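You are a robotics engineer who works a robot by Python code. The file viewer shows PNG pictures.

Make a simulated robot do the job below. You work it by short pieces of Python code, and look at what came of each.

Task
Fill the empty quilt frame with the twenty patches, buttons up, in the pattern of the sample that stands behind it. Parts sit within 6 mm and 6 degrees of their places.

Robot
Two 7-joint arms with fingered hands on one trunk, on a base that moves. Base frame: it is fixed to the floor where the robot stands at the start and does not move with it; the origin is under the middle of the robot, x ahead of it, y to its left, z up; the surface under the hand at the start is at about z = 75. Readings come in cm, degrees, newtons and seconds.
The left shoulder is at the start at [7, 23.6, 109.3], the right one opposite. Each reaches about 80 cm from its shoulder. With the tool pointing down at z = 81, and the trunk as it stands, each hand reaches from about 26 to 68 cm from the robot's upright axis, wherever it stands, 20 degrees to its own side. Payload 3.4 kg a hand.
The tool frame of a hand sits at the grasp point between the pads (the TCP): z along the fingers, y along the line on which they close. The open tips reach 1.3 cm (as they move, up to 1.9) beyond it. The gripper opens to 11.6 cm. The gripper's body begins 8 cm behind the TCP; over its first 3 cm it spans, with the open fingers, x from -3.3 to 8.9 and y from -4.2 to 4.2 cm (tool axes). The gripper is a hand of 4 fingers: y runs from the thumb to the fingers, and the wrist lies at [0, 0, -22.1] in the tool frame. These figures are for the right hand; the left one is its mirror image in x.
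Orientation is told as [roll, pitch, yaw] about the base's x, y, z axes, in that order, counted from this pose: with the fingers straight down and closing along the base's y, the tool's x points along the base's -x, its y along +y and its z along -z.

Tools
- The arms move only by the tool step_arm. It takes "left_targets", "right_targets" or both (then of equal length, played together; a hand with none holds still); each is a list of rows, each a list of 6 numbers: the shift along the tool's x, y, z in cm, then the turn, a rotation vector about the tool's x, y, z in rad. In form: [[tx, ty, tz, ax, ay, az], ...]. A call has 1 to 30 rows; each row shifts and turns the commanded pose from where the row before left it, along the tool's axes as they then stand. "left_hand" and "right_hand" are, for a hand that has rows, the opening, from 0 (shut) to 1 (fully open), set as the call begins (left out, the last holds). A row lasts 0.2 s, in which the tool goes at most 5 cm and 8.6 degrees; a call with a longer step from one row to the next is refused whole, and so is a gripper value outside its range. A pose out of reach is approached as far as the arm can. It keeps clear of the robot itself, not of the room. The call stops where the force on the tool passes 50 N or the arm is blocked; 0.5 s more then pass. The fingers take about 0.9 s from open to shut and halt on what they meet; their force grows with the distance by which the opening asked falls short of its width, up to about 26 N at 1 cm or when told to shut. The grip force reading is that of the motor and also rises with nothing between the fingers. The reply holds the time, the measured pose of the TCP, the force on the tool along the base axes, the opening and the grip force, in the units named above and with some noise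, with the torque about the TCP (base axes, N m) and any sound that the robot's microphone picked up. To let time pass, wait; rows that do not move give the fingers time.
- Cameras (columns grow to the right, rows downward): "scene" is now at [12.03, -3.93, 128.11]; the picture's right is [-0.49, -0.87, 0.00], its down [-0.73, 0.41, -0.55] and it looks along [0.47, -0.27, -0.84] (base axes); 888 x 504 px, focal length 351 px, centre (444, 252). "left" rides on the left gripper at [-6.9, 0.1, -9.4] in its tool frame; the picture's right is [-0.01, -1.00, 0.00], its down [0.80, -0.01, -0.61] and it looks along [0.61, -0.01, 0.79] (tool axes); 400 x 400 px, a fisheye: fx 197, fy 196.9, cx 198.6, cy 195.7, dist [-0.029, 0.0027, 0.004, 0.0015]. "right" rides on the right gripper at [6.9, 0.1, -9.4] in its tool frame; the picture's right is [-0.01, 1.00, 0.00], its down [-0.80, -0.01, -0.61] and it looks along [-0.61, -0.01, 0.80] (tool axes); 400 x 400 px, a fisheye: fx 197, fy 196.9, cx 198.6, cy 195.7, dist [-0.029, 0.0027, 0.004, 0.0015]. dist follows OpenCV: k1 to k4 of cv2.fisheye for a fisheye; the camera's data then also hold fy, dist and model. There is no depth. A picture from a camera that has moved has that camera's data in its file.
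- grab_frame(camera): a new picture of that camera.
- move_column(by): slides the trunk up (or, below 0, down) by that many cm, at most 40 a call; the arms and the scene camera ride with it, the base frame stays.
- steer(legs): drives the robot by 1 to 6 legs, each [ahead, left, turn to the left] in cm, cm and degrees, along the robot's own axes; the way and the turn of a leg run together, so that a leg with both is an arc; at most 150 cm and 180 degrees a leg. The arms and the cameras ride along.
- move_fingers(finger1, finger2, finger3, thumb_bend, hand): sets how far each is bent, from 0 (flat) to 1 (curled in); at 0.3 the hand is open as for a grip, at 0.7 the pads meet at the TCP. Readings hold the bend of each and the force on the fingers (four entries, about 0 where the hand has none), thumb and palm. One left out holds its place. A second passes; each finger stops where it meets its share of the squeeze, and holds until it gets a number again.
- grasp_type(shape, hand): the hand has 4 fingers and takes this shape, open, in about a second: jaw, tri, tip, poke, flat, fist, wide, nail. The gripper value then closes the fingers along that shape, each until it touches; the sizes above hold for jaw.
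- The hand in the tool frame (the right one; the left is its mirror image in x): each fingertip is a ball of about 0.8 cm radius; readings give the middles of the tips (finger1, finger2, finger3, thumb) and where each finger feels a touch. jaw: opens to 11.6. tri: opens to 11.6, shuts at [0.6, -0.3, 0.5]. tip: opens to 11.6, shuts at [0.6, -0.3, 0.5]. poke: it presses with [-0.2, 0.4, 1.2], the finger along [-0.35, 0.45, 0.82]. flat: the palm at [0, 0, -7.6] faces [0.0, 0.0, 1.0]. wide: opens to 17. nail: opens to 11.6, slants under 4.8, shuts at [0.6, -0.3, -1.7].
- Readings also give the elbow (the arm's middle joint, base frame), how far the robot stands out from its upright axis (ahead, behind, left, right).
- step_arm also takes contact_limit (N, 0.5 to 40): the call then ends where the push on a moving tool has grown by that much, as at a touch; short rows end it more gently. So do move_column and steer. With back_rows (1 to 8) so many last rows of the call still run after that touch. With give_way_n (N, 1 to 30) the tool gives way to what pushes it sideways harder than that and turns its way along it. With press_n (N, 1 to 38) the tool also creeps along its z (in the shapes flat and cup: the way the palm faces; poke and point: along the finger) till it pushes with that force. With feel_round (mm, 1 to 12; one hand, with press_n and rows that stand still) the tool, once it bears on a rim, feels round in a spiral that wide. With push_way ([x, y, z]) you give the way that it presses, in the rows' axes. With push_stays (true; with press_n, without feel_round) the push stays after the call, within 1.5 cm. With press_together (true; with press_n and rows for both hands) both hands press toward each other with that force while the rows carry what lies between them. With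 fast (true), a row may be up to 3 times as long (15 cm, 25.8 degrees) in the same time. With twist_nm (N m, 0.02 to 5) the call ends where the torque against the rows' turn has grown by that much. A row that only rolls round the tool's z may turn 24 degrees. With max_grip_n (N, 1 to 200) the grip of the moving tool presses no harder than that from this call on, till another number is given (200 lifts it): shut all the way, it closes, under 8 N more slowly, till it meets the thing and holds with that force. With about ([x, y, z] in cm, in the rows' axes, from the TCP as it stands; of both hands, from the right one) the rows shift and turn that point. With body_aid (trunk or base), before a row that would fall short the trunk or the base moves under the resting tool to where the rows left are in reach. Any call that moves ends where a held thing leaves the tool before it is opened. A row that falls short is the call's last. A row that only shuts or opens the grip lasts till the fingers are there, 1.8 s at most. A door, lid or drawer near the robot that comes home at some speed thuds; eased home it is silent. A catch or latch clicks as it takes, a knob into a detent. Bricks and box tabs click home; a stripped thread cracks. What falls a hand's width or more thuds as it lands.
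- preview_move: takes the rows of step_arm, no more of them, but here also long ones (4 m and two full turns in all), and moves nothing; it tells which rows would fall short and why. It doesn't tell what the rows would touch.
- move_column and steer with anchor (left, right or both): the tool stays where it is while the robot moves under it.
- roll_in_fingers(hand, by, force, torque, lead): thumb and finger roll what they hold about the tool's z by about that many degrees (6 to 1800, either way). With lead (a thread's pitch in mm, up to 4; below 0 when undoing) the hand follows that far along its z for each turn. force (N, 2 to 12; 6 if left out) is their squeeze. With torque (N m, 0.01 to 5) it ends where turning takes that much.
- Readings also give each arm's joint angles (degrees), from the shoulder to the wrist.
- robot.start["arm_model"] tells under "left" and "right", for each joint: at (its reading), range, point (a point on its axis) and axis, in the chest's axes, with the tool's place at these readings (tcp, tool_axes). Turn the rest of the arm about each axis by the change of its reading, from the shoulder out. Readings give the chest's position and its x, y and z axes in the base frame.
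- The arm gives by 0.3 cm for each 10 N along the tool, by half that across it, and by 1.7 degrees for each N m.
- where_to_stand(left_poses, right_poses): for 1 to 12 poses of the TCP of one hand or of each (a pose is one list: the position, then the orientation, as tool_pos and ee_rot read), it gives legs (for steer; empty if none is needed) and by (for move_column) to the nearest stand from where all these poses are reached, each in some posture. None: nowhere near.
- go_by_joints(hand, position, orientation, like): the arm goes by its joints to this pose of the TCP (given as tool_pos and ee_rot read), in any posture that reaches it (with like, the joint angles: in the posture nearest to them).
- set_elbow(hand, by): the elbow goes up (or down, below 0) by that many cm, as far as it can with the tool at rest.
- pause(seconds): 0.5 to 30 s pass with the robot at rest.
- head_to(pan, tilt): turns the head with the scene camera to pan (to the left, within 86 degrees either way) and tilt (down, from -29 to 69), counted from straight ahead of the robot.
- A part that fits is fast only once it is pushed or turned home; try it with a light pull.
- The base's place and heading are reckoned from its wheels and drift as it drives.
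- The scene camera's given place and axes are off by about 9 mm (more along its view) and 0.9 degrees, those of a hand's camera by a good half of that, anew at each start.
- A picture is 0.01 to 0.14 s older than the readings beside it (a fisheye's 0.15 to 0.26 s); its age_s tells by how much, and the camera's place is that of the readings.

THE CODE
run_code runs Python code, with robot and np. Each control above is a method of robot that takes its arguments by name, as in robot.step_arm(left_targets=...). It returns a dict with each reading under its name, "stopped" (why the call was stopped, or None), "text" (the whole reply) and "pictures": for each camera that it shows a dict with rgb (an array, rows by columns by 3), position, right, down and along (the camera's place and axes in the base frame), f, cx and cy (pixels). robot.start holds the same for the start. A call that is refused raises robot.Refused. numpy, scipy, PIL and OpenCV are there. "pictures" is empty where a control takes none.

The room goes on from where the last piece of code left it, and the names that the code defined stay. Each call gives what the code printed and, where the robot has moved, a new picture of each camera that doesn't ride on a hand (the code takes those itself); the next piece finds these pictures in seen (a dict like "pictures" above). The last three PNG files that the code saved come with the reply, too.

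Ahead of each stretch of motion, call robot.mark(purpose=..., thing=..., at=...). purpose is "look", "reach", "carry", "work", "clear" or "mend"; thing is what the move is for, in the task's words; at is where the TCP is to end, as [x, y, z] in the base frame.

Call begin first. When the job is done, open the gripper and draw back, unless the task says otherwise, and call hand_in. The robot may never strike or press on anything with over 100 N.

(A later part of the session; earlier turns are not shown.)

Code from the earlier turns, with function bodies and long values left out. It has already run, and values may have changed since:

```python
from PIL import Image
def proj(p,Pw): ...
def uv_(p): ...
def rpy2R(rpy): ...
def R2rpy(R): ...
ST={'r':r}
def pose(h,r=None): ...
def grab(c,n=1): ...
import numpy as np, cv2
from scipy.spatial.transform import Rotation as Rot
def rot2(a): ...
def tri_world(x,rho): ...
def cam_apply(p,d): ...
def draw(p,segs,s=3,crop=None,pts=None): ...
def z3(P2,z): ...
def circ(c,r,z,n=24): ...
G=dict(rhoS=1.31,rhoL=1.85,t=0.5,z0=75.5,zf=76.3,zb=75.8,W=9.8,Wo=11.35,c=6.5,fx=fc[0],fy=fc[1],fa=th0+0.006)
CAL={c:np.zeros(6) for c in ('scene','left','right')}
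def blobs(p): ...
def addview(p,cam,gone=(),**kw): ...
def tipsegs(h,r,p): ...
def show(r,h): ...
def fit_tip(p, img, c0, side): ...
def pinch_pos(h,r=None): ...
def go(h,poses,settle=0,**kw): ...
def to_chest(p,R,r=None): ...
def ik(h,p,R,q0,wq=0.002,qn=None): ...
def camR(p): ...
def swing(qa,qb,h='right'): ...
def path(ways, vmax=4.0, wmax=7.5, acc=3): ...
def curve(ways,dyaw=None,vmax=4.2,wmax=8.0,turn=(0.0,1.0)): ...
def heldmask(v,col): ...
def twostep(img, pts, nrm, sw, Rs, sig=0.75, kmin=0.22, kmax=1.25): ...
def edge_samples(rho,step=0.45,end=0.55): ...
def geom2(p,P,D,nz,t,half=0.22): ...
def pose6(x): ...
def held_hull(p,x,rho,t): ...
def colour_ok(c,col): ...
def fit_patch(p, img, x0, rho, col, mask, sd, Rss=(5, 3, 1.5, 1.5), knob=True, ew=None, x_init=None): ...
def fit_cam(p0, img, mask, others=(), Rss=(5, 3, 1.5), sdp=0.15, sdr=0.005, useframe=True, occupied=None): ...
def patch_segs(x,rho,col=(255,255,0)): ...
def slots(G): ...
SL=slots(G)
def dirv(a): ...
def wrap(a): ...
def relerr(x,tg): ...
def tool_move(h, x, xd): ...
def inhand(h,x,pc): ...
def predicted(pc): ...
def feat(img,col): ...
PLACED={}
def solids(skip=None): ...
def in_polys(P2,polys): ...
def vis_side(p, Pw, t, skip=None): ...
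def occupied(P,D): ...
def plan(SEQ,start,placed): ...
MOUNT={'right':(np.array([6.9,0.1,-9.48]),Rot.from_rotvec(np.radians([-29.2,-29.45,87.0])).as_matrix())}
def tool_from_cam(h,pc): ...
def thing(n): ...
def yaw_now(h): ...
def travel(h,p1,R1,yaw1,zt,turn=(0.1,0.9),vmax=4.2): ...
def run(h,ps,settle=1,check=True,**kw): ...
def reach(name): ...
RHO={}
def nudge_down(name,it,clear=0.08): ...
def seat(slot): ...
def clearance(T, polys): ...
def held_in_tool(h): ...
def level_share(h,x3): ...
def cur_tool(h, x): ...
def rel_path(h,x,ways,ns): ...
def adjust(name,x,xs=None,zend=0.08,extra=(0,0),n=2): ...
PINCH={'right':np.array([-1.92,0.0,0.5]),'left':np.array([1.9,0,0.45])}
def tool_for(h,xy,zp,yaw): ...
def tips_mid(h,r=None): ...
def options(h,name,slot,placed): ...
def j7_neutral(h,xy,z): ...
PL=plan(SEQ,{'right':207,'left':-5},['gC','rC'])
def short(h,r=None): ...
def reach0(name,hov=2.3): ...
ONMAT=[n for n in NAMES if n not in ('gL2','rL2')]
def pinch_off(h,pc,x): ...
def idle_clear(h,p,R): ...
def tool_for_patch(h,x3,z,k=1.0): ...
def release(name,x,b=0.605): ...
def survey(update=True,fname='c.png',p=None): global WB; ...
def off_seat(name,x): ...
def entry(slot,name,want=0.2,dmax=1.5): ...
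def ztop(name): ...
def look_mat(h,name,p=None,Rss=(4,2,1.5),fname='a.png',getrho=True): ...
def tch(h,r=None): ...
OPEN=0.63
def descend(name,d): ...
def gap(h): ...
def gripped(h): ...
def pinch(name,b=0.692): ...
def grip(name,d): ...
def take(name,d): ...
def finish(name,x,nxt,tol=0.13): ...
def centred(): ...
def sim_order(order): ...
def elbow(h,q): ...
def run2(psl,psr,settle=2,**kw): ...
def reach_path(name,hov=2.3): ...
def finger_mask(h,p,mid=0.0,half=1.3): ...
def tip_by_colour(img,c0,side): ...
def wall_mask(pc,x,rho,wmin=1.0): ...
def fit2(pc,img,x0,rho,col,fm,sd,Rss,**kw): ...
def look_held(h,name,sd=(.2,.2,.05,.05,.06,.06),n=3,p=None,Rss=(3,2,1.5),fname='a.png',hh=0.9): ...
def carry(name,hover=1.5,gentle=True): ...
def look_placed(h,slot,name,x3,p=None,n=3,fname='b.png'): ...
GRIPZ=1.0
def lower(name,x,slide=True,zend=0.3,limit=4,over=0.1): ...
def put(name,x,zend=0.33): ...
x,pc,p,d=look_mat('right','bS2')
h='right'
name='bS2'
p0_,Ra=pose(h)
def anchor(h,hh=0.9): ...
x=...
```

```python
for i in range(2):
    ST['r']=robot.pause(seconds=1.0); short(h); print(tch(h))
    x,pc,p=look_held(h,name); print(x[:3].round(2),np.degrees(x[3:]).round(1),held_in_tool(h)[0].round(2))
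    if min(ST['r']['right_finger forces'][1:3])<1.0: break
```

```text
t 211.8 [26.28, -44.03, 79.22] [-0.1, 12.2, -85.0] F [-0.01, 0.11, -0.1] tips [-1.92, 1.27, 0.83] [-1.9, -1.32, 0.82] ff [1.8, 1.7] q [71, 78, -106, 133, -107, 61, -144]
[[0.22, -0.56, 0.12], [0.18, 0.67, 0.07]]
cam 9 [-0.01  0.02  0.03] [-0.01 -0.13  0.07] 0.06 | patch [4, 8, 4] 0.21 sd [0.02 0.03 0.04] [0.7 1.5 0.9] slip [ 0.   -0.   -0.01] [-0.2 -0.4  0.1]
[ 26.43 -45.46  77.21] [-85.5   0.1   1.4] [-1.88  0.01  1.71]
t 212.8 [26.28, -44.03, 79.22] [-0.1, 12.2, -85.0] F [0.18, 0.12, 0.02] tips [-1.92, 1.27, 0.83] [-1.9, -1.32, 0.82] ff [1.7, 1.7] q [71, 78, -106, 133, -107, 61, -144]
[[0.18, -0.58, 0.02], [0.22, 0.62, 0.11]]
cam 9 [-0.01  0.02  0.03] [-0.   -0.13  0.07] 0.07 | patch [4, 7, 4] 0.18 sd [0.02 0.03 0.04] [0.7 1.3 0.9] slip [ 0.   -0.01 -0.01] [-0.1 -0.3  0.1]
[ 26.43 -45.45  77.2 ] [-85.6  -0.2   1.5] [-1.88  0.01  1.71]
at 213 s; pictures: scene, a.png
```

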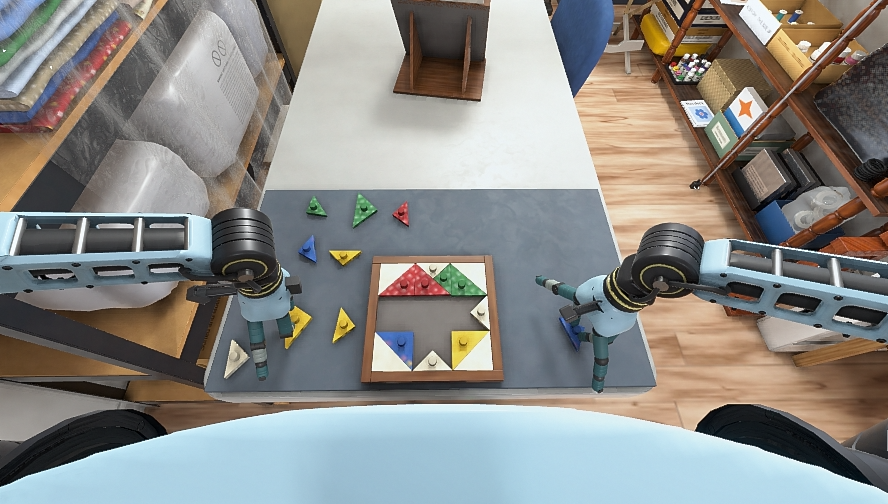

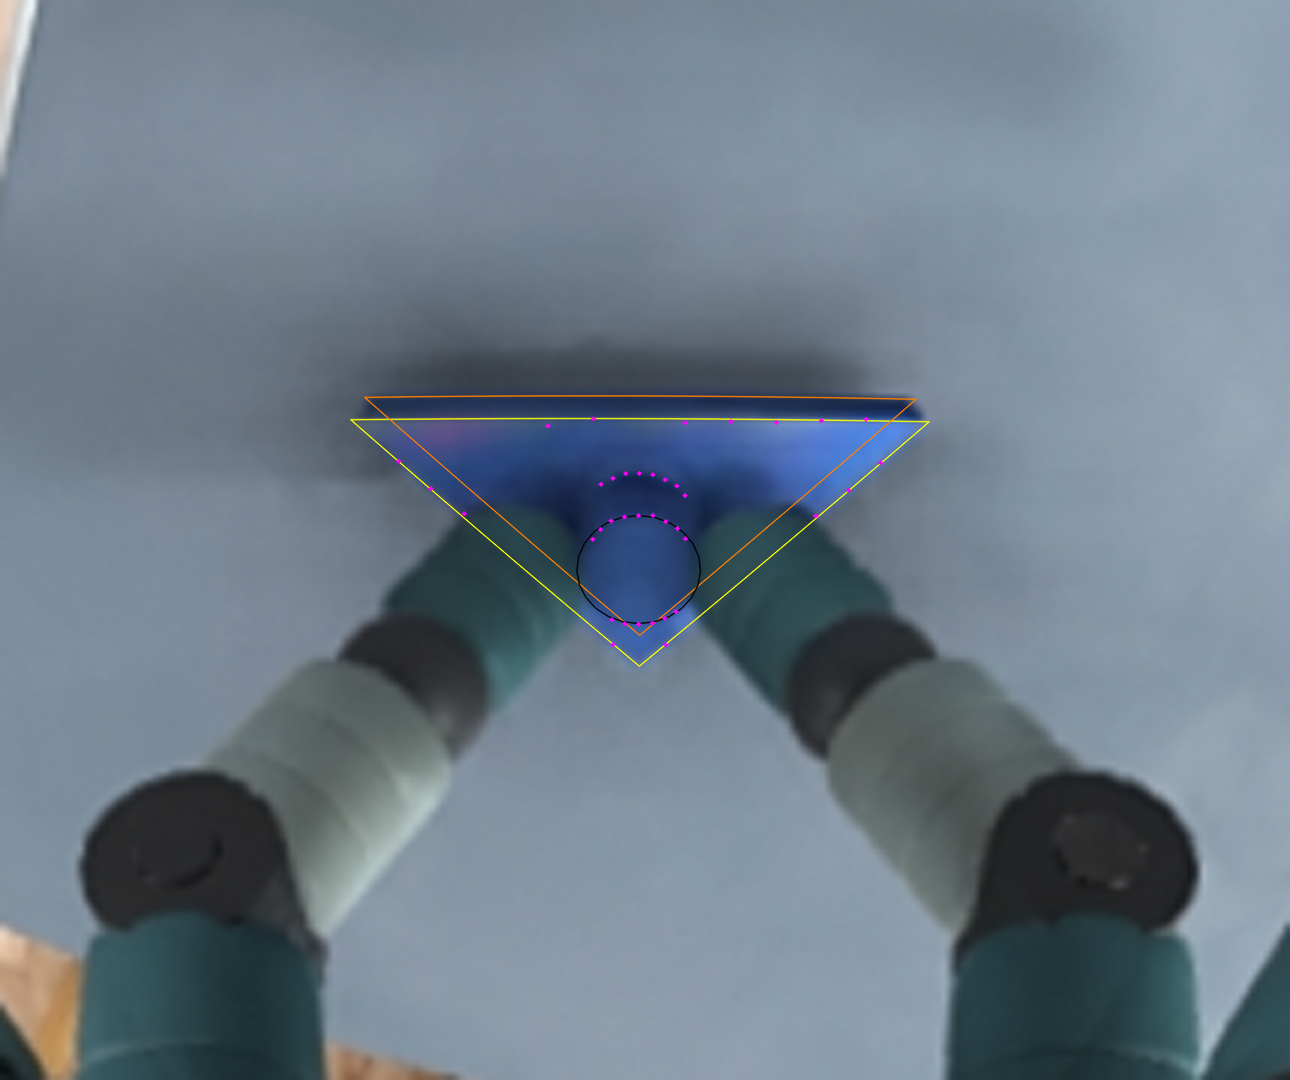

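```python
def carry(name,hover=1.5,gentle=True,vmax=3.6):
    h,slot,y0,y1,off=PL[name]; xe,c=entry(slot,name); ST['entry']=xe
    k=level_share(h,xe); p1,R1=tool_for_patch(h,xe,G['zf']+hover,k); yy=R2rpy(R1)[2]; y1=y1+(yy-y1+180)%360-180
    ps=travel(h,p1,R1,y1,82.4,vmax=vmax)
    if gentle: ps=[ps[0],(ps[0][0]+[0,0,0.12],ps[0][1]),(ps[0][0]+[0,0,0.4],ps[0][1])]+[q for i,q in enumerate(ps[1:]) if i>0 or q[0][2]>ps[0][0][2]+0.6]
    robot.mark(purpose='carry',thing=thing(name),at=[float(q) for q in p1-[0,0,hover]])
    if name in ONMAT: ONMAT.remove(name)
    r=run(h,ps,settle=3); short(h); print('aim',p1.round(2),len(ps)-1,'rows; entry offset',(xe-SL[slot])[:2].round(2),round(np.degrees(xe[2]-SL[slot][2])),'clear',round(c,2),'level',k)
    if r['stopped']: ST['yaw_'+h]=yaw_now(h); raise RuntimeError('stopped')
    ST['yaw_'+h]=y1
    x,pc,p=look_held(h,name,sd=(.25,.25,.1,.05,.1,.1),Rss=(5,3,2,1.5)); print(relerr(x,SL[slot]),'| from entry',relerr(x,xe),'in tool',held_in_tool(h)[0].round(2))
    return x,pc,p
x,pc,p=carry('bS2',gentle=False,vmax=2.8); print(tch('right'))
```

```text
t 216.8 [30.86, -17.57, 80.92] [0.5, 10.6, -103.6] F [-0.03, 0.1, -0.36] tips [-1.92, 1.27, 0.83] [-1.9, -1.32, 0.82] ff [1.6, 1.6] q [68, 19, -100, 121, -120, 76, -76]
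aim [ 30.82 -17.59  80.95] 13 rows; entry offset [ 0.43 -0.36] 0 clear 0.22 level 1
cam 100 [-0.04 -0.16  0.15] [ 0.18 -0.08 -0.12] 0.13 | patch [4, 8, 4] 0.15 sd [0.02 0.03 0.04] [0.9 1.6 1.4] slip [ 0.02  0.02 -0.  ] [-0.5 -0.9 -0.4]
along apex -0.06 across 0.74 z 1.42 yaw -0.5 tilt -1.0 -0.2 | from entry along apex -0.30 across 0.23 z 1.42 yaw -0.5 tilt -1.0 -0.2 in tool [-1.84  0.02  1.7 ]
[[0.17, -0.6, 0.04], [0.21, 0.56, -0.01]]
at 217 s; pictures: scene, a.png
```

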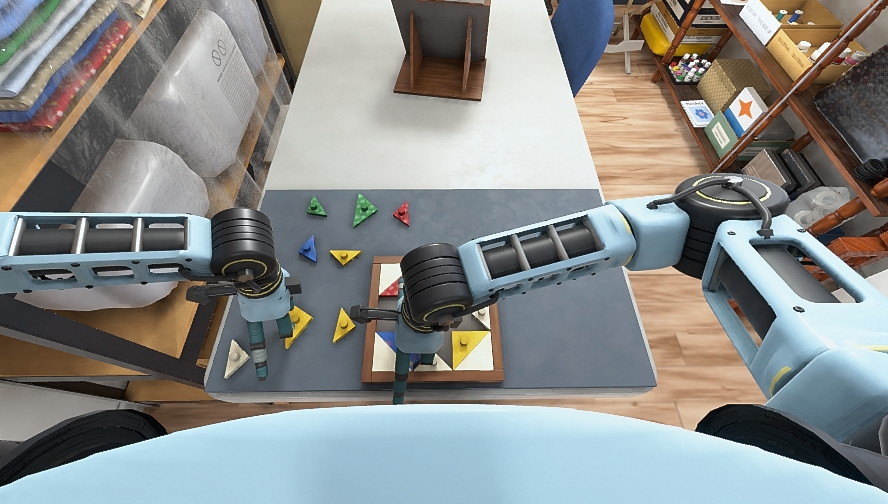

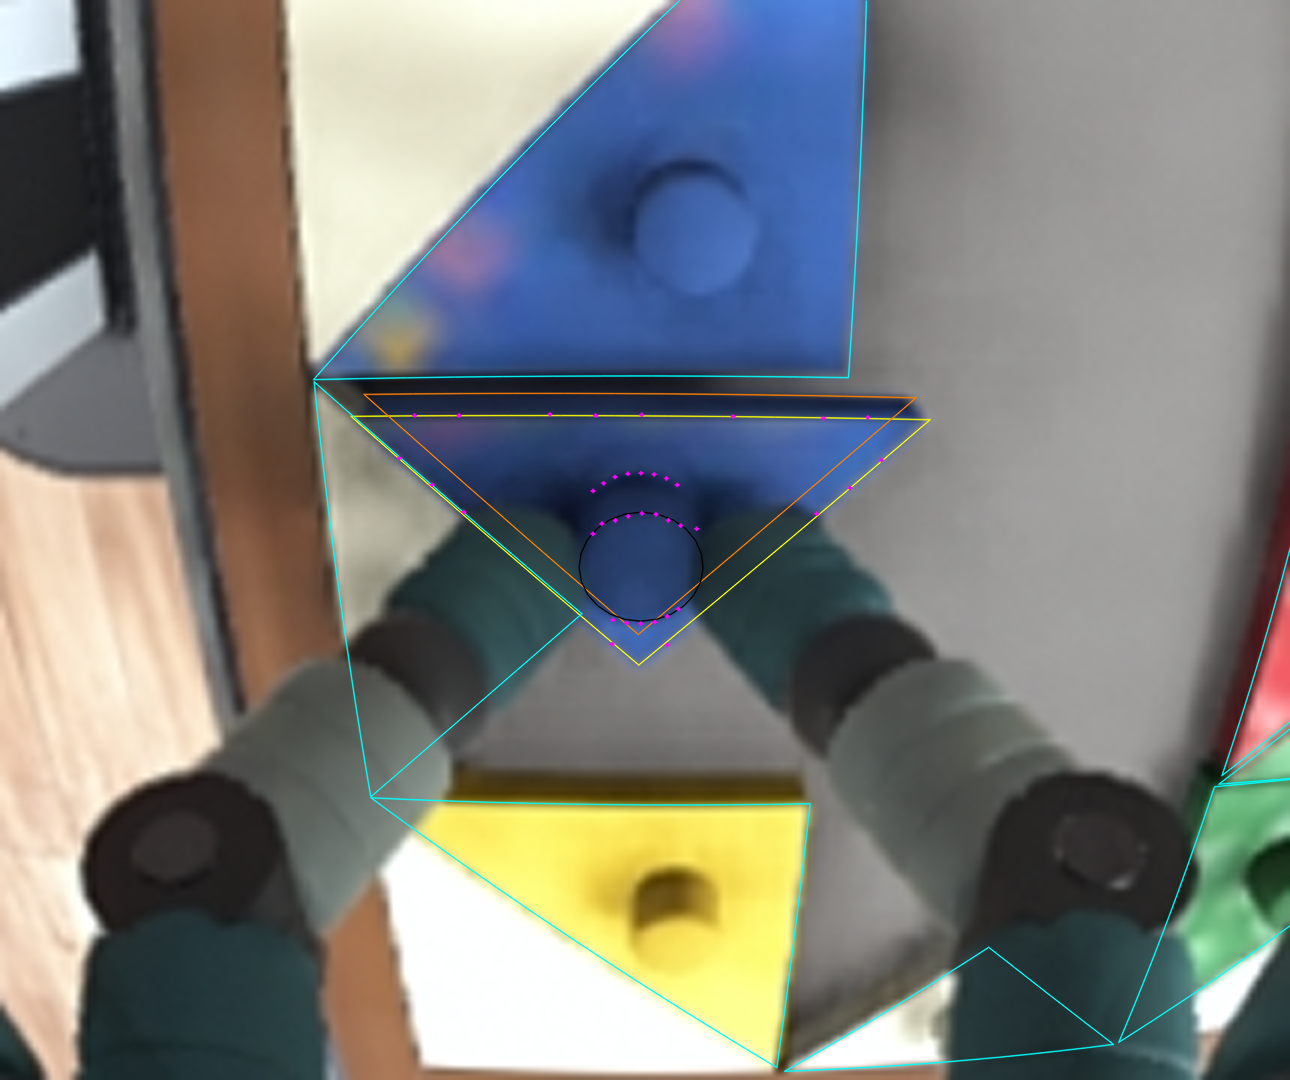

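```python
x,pc,p=put('bS2',x)
```

```text
t 218.9 [30.07, -17.3, 79.89] [1.6, 10.9, -102.8] F [1.41, -0.55, 0.27] tips [-1.9, 1.33, 0.8] [-1.91, -1.19, 0.82] ff [3.5, 0.8] q [67, 19, -102, 122, -124, 75, -74]
cam 92 [-0.02  0.02  0.06] [ 0.06 -0.06 -0.  ] 0.16 | patch [4, 0, 4] 0.2 sd [0.02 0.03 0.05] [1.1 1.4 1.1] slip [ 0.12 -0.   -0.02] [0.2 1.6 2.5]
along apex -0.05 across -0.07 z 0.34 yaw 0.2 tilt 1.8 2.5 | from seat: along apex 0.04 across 0.06 z 0.34 yaw 0.2 tilt 1.8 2.5 level 1 off 0.08 touch [[0.08, -0.4, 0.15], [0.22, 0.69, 0.08]]
at 219 s; pictures: scene, a.png
```

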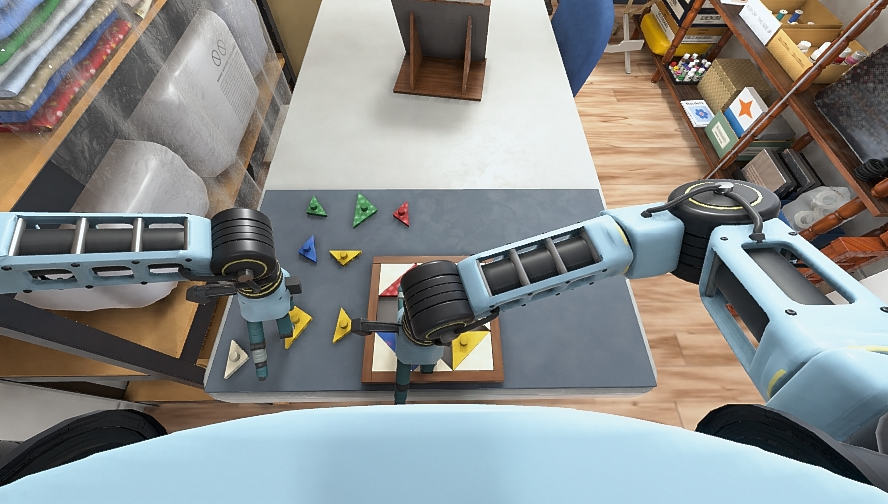

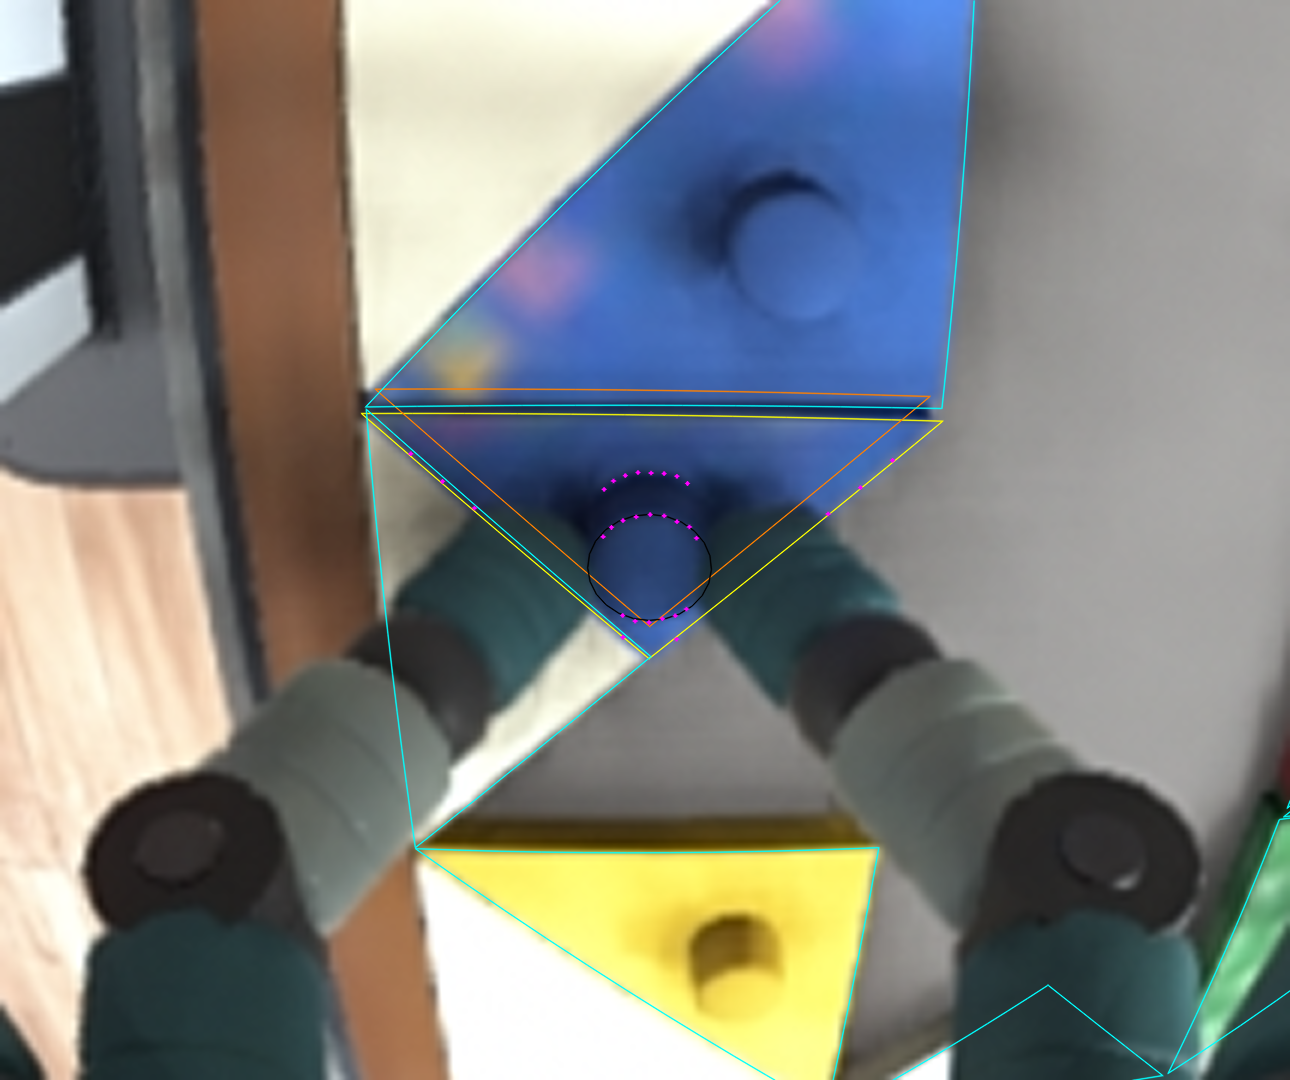

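```python
release('bS2',x,OPEN)
def F2B(u,v,z): return np.r_[rot2(G['fa'])@[u,v]+[G['fx'],G['fy']],z]
h='right'; p0_,Ra=pose(h); p1=F2B(2,-37,94); y1=235; R1=rpy2R([0,6,y1])
Q,sL,_,_=path([(p0_,Ra),p0_+[0,0,3],np.r_[p0_[:2]+0.06*(p1-p0_)[:2],84.5],np.r_[p0_[:2]+0.5*(p1-p0_)[:2],91],(p1,R1)])
slow=1+1.6*np.exp(-sL/1.5)+1.6*np.exp(-(sL[-1]-sL)/2.5); cost=np.r_[0,np.cumsum(np.diff(sL)/4.4*slow[1:])]; n=int(np.ceil(cost[-1])); cs=np.linspace(0,cost[-1],n+1)
rv=Rot.from_matrix(Ra.T@R1).as_rotvec(); so=np.clip((sL-3)/(sL[-1]-3),0,1)
ps=[(np.array([np.interp(c,cost,Q[:,k]) for k in range(3)]),Ra@Rot.from_rotvec(rv*np.interp(c,cost,so)).as_matrix()) for c in cs]
robot.mark(purpose='clear',thing=thing('bS2'),at=[float(q) for q in p1])
r=run(h,ps,settle=1); short(h); ST['yaw_right']=y1
survey()
x,pc,p,d=look_mat('left','yL2')
```

```text
t 220.4 [30.01, -17.18, 79.76] [1.3, 10.8, -102.9] F [0.26, -0.08, 0.38] tips [-1.91, 2.17, 0.7] [-1.9, -2.09, 0.76] ff [0.0, 0.0] q [67, 19, -102, 121, -124, 75, -74]
placed: cam 95 0.17 | patch [5, 1, 7] 0.23 along apex -0.01 across -0.07 z 0.00 yaw 0.1 tilt 0.0 0.4
t 224.2 [28.43, -58.39, 93.92] [0.1, 6.4, -125.2] F [0.4, 0.5, -0.2] tips [-1.81, 1.78, 0.5] [-1.9, -1.83, 0.45] ff [0.1, 0.0] q [79, 98, -81, 128, -86, 83, -129]
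survey cam 237 [-0.06 -0.16 -0.08] 0.14
gC [12, 18, 1] [-0.06 -0.00 0.2] was [-0.02 0.03 0.5]
rC [0, 18, 12] [-0.04 0.07 0.1] was [-0.03 0.01 -0.1]
yC [12, 18, 12] [0.00 0.04 -0.2] was [-0.01 0.06 -0.1]
bC [12, 15, 0] [0.05 -0.13 0.0] was [0.01 -0.08 0.2]
wT [8, 8, 8] [-0.07 0.03 -0.4] was [-0.09 0.02 -0.5]
gs [8, 0, 5] [-0.20 -0.22 -0.1] was [-0.09 -0.03 -0.7]
rE [12, 18, 0] [-0.00 -0.18 0.0] was [-0.00 -0.10 -0.3]
wR [8, 12, 8] [-0.06 -0.03 0.1] was [-0.06 -0.01 0.0]
wB [8, 12, 8] [-0.02 -0.04 0.4] was [0.00 -0.02 -0.1]
bs [8, 2, 8] [-0.09 0.00 0.1] was [-0.01 -0.07 0.1]
cam 65 [-0.    0.05  0.05] 0.12 | patch [7, 17, 7] 0.13 moved [-0.  0.] -0.1 rho 1.893 | from pinch [-0.28  0.01 -2.05]
at 224 s; pictures: scene, b.png, c.png, a.png
```

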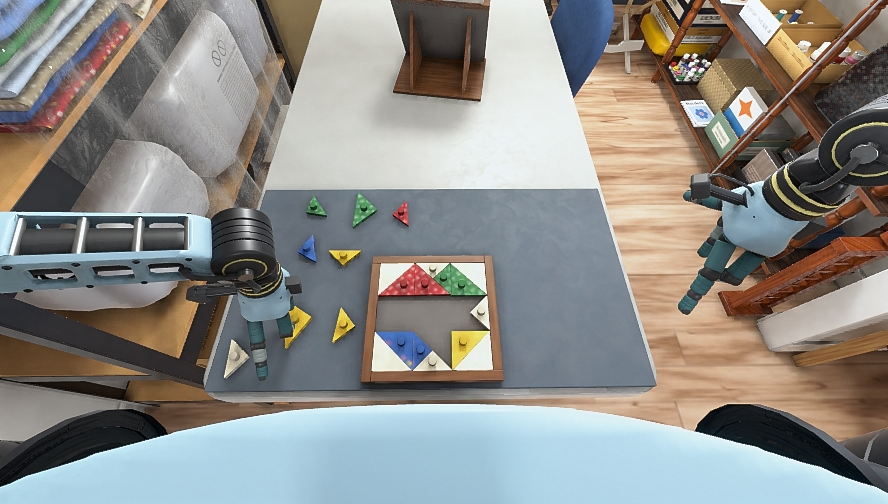

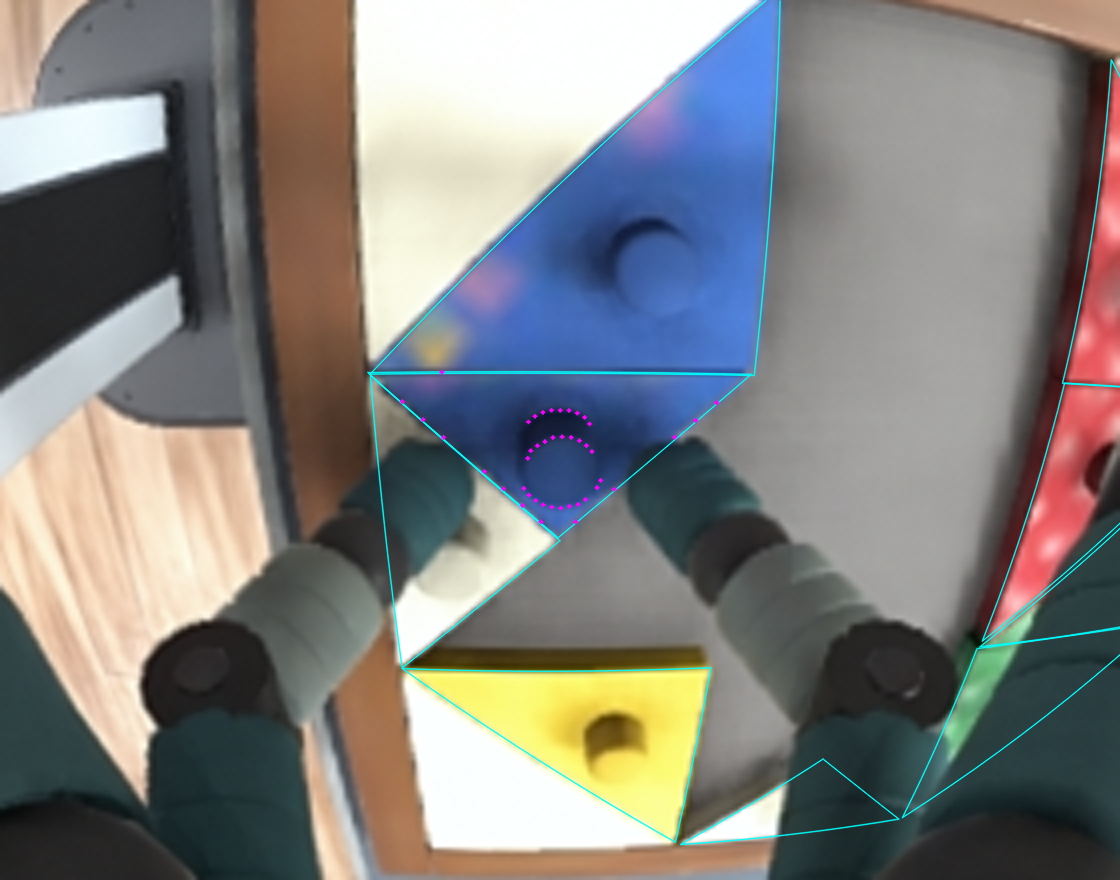

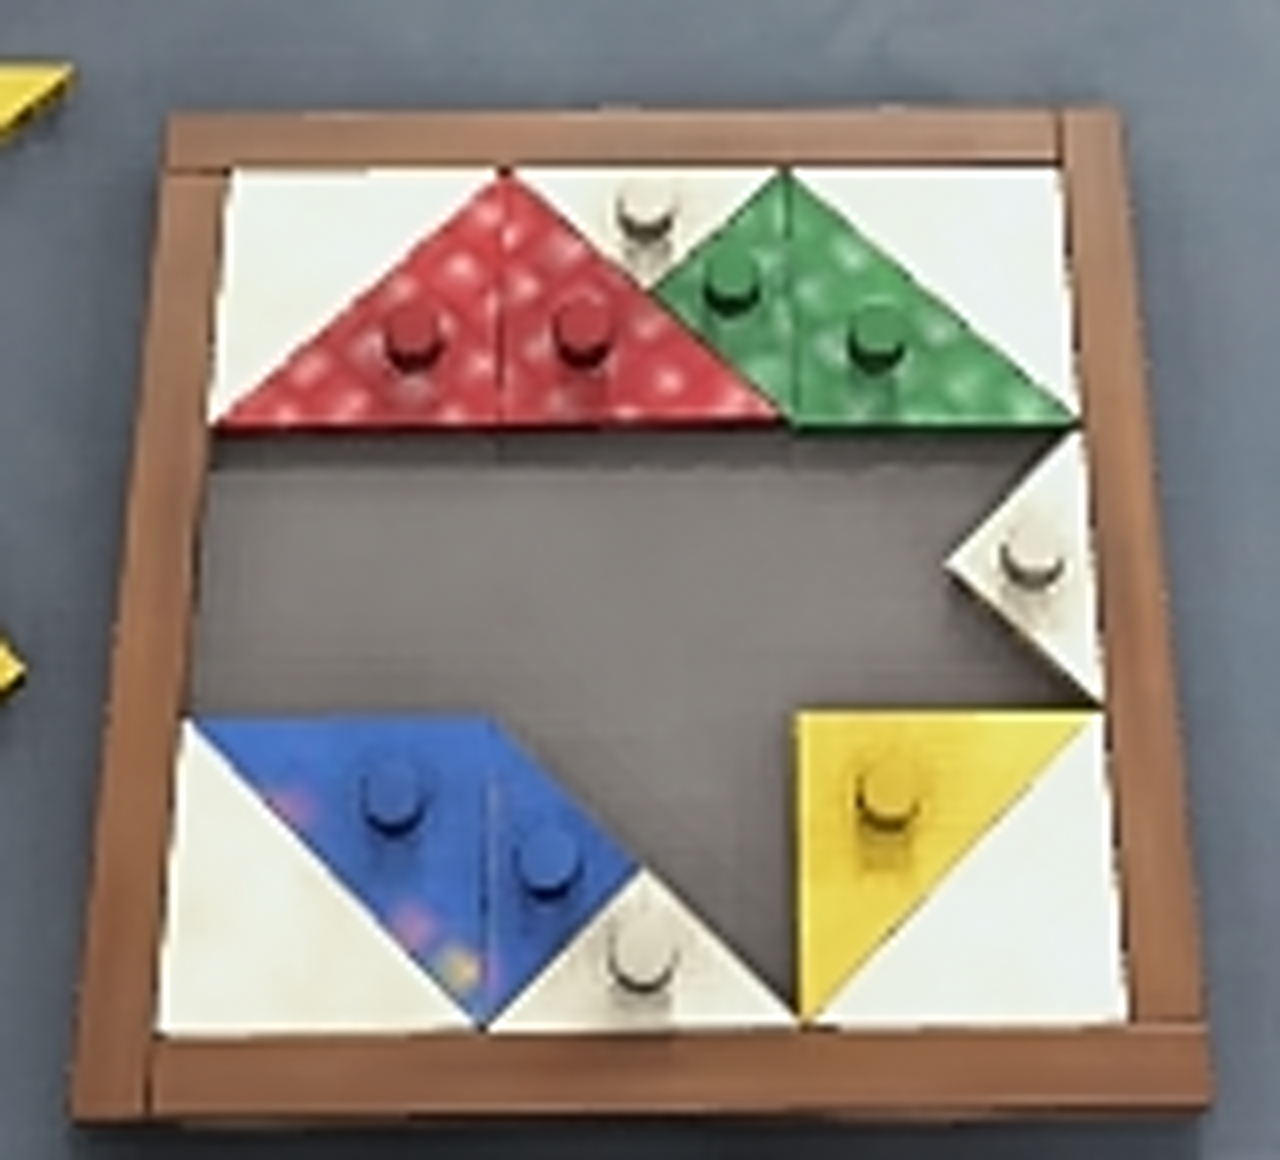

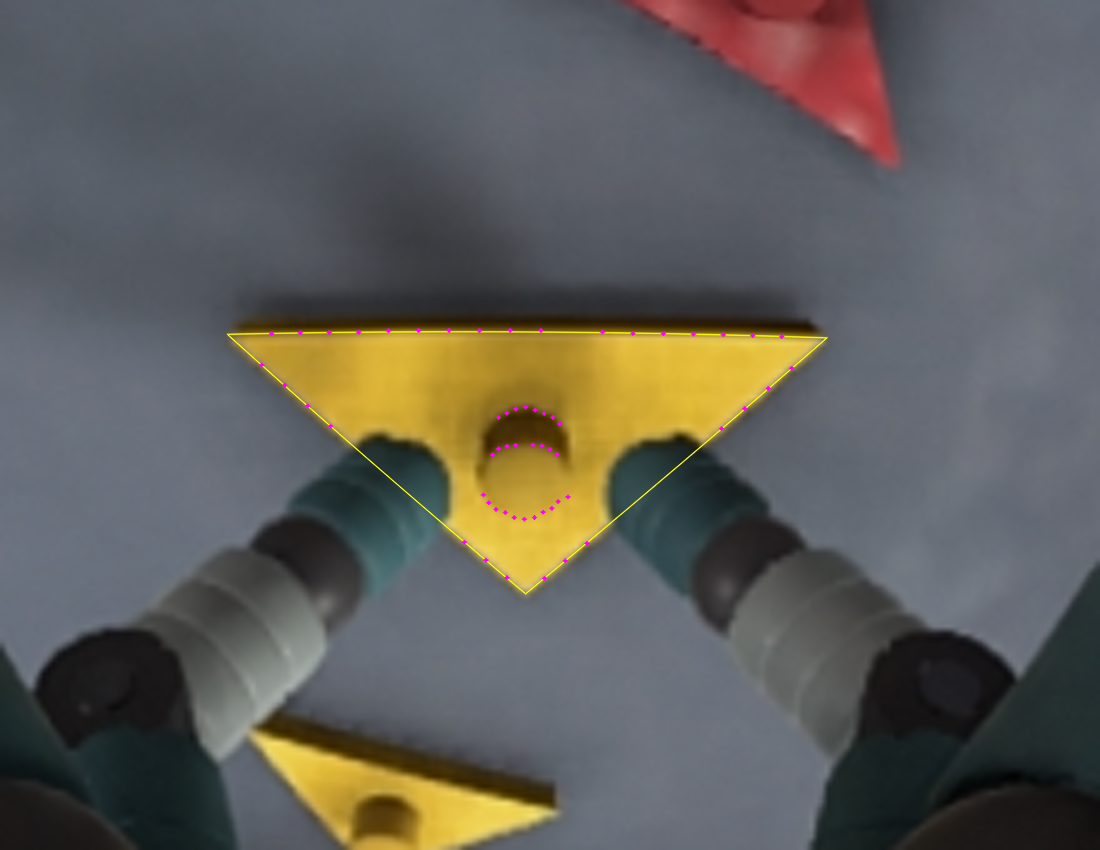

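```python
PINCH['left']=np.array([1.85,0.03,0.5]); GRIPZ=1.02
def centred(): it=ST['it']; return ST['fitok'] and abs(it[0])<0.17 and abs(it[1])<0.3 and -1.13<it[2]<-0.86
x,pc,p,d=look_mat('left','yL2',p=p,fname=None)
robot.mark(purpose='reach',thing=thing('yL2'),at=[float(q) for q in pose('left')[0]+d+[0,0,GRIPZ]])
x,pc,p=take('yL2',d)
```

```text
cam 65 [-0.    0.05  0.05] 0.12 | patch [7, 17, 7] 0.13 moved [0. 0.] -0.0 rho 1.893 | from pinch [-0.33  0.01 -2.06]
t 225.5 [41.17, 2.8, 78.55] [0.0, -11.9, 88.4] F [0.08, -0.07, -0.03] tips [1.9, 1.91, 0.47] [1.89, -1.78, 0.49] ff [0.0, 0.0] q [89, 62, -124, 129, -115, 76, 86]
cam 67 [ 0.01  0.02 -0.03] 0.13 | patch [7, 18, 7] 0.17 moved [-0. -0.] 0.1 rho 1.893 | from pinch [ 0.14  0.05 -1.11]
t 226.6 [41.15, 2.78, 78.6] [0.0, -11.8, 88.4] F [-0.09, -0.05, 0.72] tips [1.85, 1.28, 0.6] [1.88, -1.35, 0.63] ff [3.6, 3.4] q [89, 62, -124, 129, -115, 76, 86]
touch [[-0.11, -0.59, 0.21], [-0.02, 0.51, 0.07]]
cam 64 [ 0.03  0.03 -0.03] 0.13 | patch [7, 18, 7] 0.11 moved [0.08 0.01] 0.0 rho 1.893 | from pinch [ 0.19  0.06 -1.14]
t 230.5 [30.56, -20.82, 80.96] [-0.2, -12.1, 120.9] F [0.22, -0.13, -0.12] tips [1.88, 1.16, 0.54] [1.88, -1.35, 0.63] ff [3.7, 3.6] q [78, 13, -106, 111, -98, 84, 145]
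aim [ 30.32 -20.83  80.94] 12 rows; entry offset [0.5  0.08] 0 clear 0.2 level 1
cam 115 [ 0.12  0.06 -0.07] [-0.06 -0.09  0.09] 0.2 | patch [7, 14, 2] 0.22 sd [0.02 0.02 0.04] [0.6 1.5 1. ] slip [-0.01  0.01  0.02] [ 0.2 -0.8  1.7]
along apex 0.19 across 0.76 z 1.60 yaw 0.2 tilt -0.6 1.9 | from entry along apex 0.00 across 0.29 z 1.60 yaw 0.2 tilt -0.6 1.9 in tool [1.78 0.05 1.5 ]
touch [[-0.14, -0.56, 0.1], [-0.16, 0.66, 0.01]]
at 231 s; pictures: scene, a.png
```

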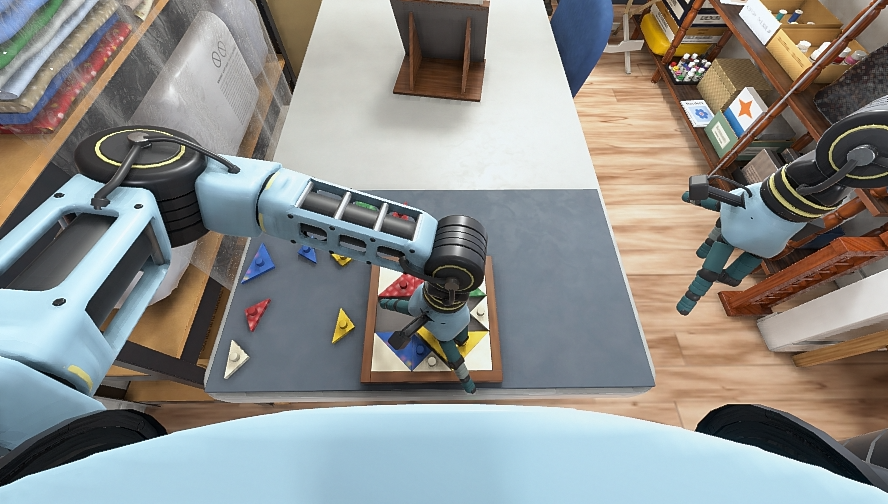

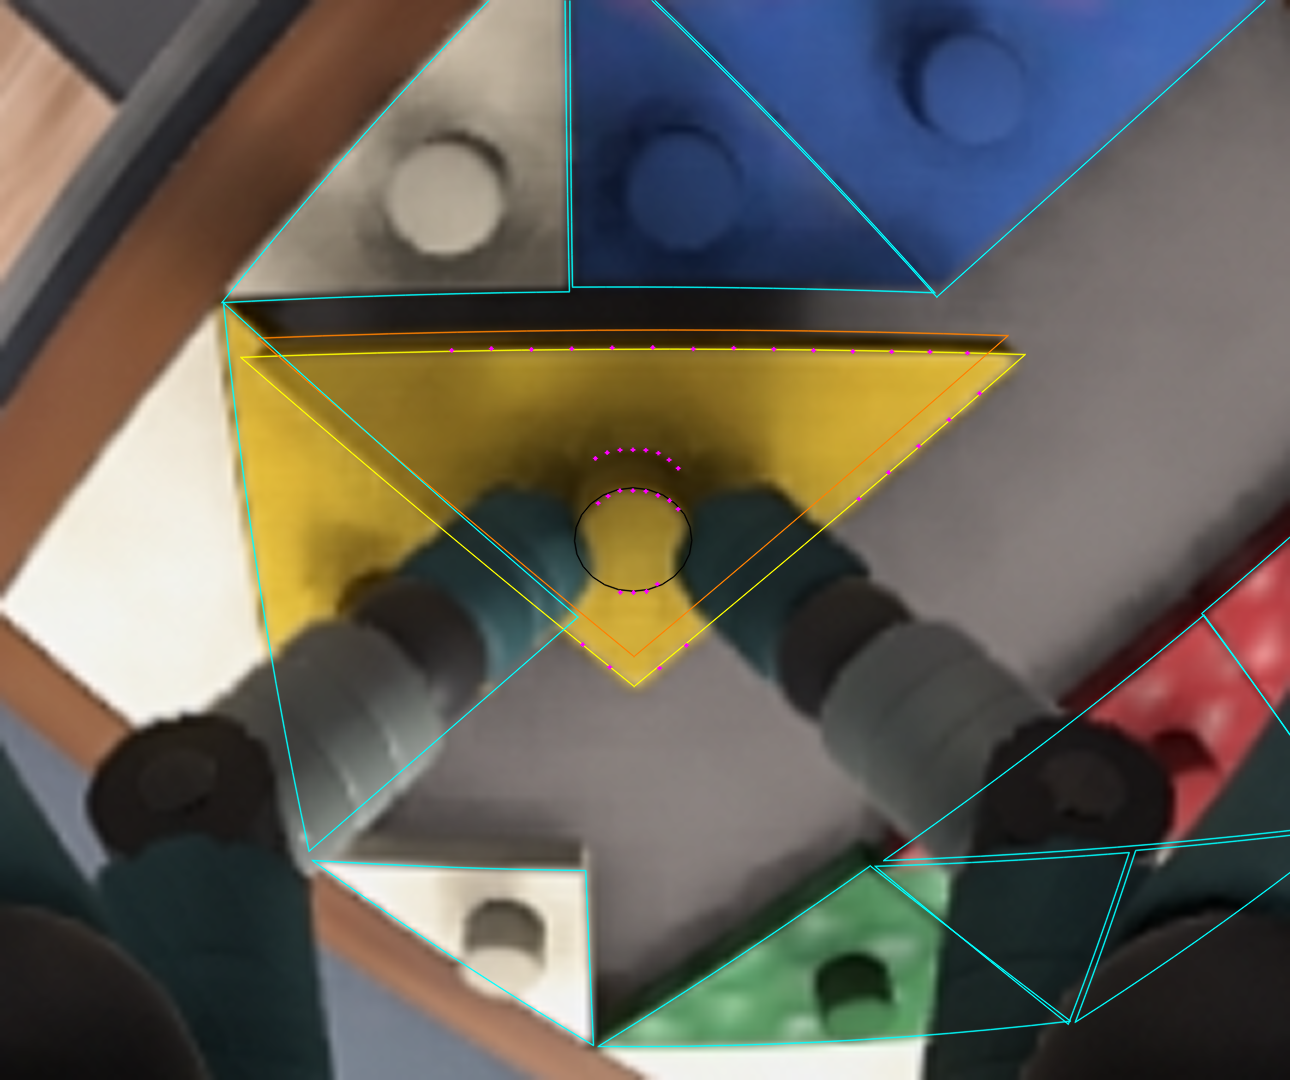

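```python
x,pc,p=put('yL2',x)
```

```text
t 233.0 [29.41, -20.98, 79.64] [-0.6, -10.0, 121.0] F [2.97, 0.51, 0.39] tips [1.88, 1.1, 0.44] [2.0, -1.4, 0.56] ff [3.0, 6.3] q [78, 12, -109, 112, -102, 81, 149]
cam 97 [ 0.11 -0.02 -0.04] [-0.06 -0.06  0.09] 0.18 | patch [7, 13, 0] 0.15 sd [0.03 0.02 0.05] [0.6 1.2 1. ] slip [ 0.12 -0.04 -0.02] [-1.  -2.4 -2.9]
along apex -0.14 across -0.13 z 0.44 yaw -0.9 tilt -2.4 -3.2 | from seat: along apex -0.11 across 0.02 z 0.44 yaw -0.9 tilt -2.4 -3.2 level 1 off 0.18 touch [[-0.15, -0.55, 0.11], [-0.18, 0.5, 0.18]]
at 233 s; pictures: scene, a.png
```

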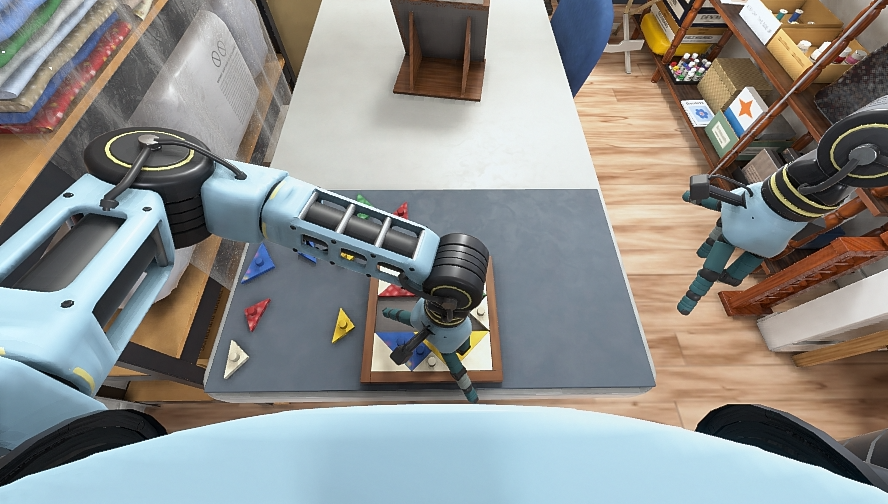

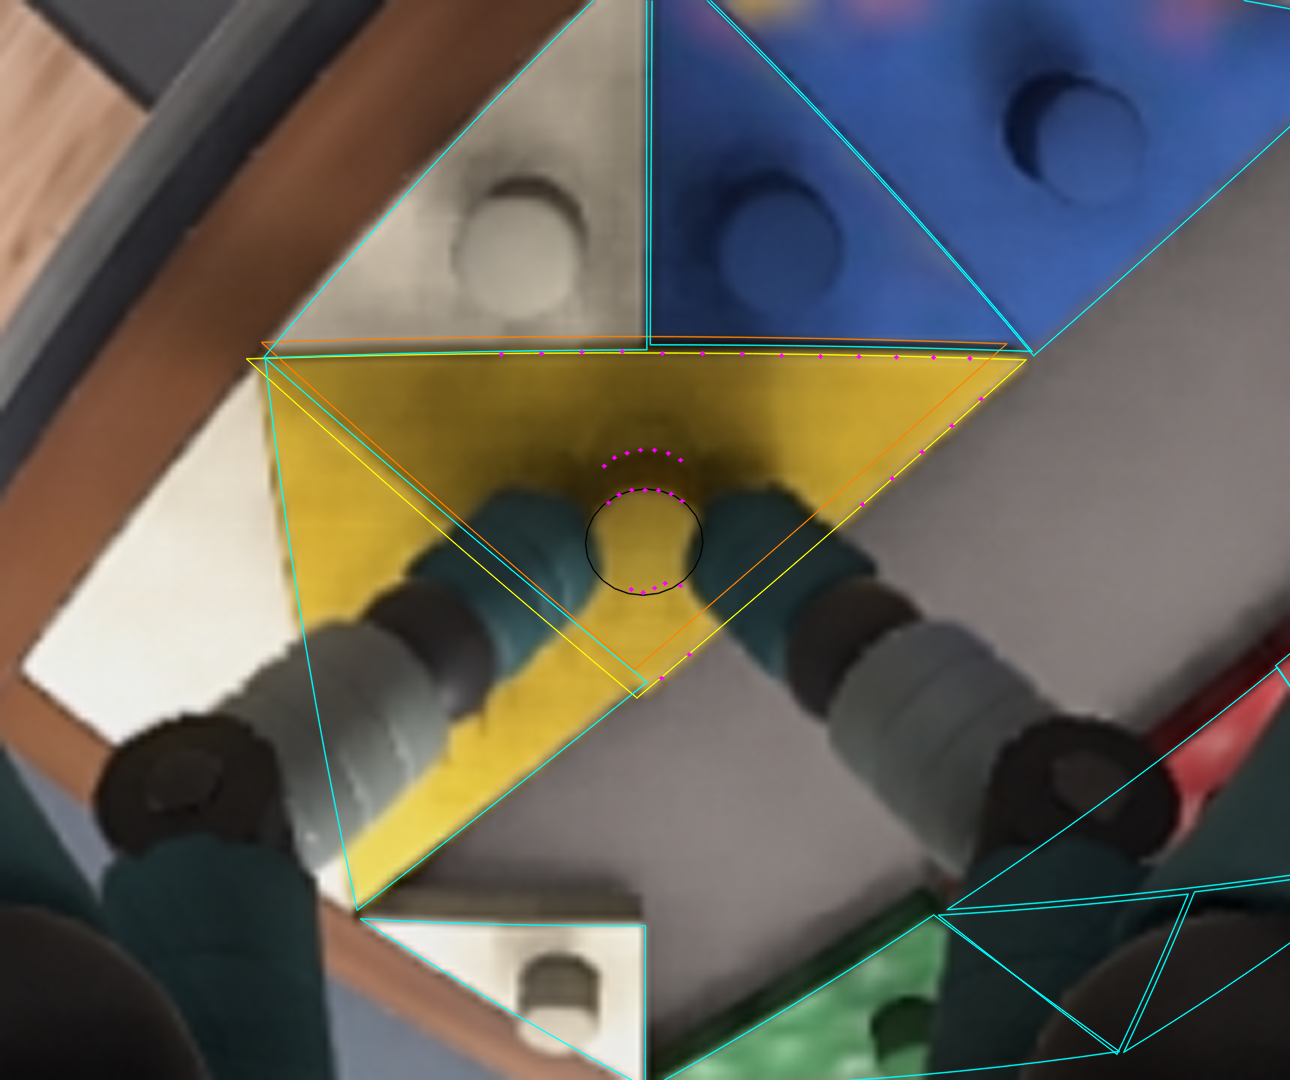

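```python
def sink(name,dz,dxy=(0,0)):
    h=PL[name][0]; p0,Ra=pose(h)
    r=run(h,[(p0,Ra),(p0+np.r_[dxy,-dz],Ra)],settle=2,check=False); short(h)
    x,pc,p=look_held(h,name); print(relerr(x,SL[PL[name][1]]),'off',round(off_seat(name,x),2)); return x,pc,p
x,pc,p=sink('yL2',0.22,(0.06,0.0))
x,pc,p,d=finish('yL2',x,'wS3',tol=0.2); print(uv_(np.array(ST['r']['left_elbow'])))
```

```text
t 233.7 [29.52, -21.14, 79.7] [-0.6, -10.0, 121.0] F [2.14, 0.3, 0.28] tips [1.98, 1.0, 0.49] [2.0, -1.4, 0.56] ff [3.0, 5.9] q [78, 12, -109, 112, -102, 81, 149]
cam 96 [ 0.11 -0.04 -0.05] [-0.01  0.04  0.14] 0.18 | patch [7, 15, 0] 0.16 sd [0.03 0.02 0.05] [0.6 1.2 1. ] slip [ 0.05  0.05 -0.02] [-0.1 -0.8  1.3]
along apex -0.11 across -0.12 z 0.30 yaw -0.9 tilt -3.3 -1.7 off 0.15
t 234.8 [29.39, -21.07, 79.55] [-0.5, -10.0, 120.9] F [0.59, 0.12, -0.06] tips [1.91, 1.78, 0.51] [1.89, -1.84, 0.48] ff [0.0, 0.1] q [78, 12, -109, 112, -102, 81, 149]
placed: cam 94 0.17 | patch [8, 18, 0] 0.23 along apex -0.08 across -0.10 z -0.00 yaw 0.0 tilt -0.3 0.1
left hand would fall short: row 8, 9 (row 8: joint 4 at its end (1 is at the shoulder); short by 1.9 cm and 2.0 degrees; another posture of the arm reaches the last pose; with body_aid the robot looks for a place from which the rows are in reach)
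left fingertips at the last pose, as now bent (base frame): [[28.1, 16.2, 81.5], [35.2, 11.6, 78.9], [38.7, 11.0, 78.9], [46.6, 13.2, 81.3]]
Traceback (most recent call last):
  File "code123", line 6, in <module>
    x,pc,p,d=finish('yL2',x,'wS3',tol=0.2); print(uv_(np.array(ST['r']['left_elbow'])))
             ~~~~~~^^^^^^^^^^^^^^^^^^^^^^^
  File "code90", line 38, in finish
    reach0(nxt); out=look_mat(PL[nxt][0],nxt); survey(); return out
    ~~~~~~^^^^^
  File "code58", line 10, in reach0
    r=run(h,ps,settle=2); ST['yaw_'+h]=y0; short(h); print('aim',p1.round(2),len(ps)-1,'rows')
  File "code49", line 39, in run
    if not tx.startswith('every row'): print(tx); raise RuntimeError('not in reach')
                                                  ^^^^^^^^^^^^^^^^^^^^^^^^^^^^^^^^^^
RuntimeError: not in reach
at 235 s; pictures: scene, a.png, b.png
```

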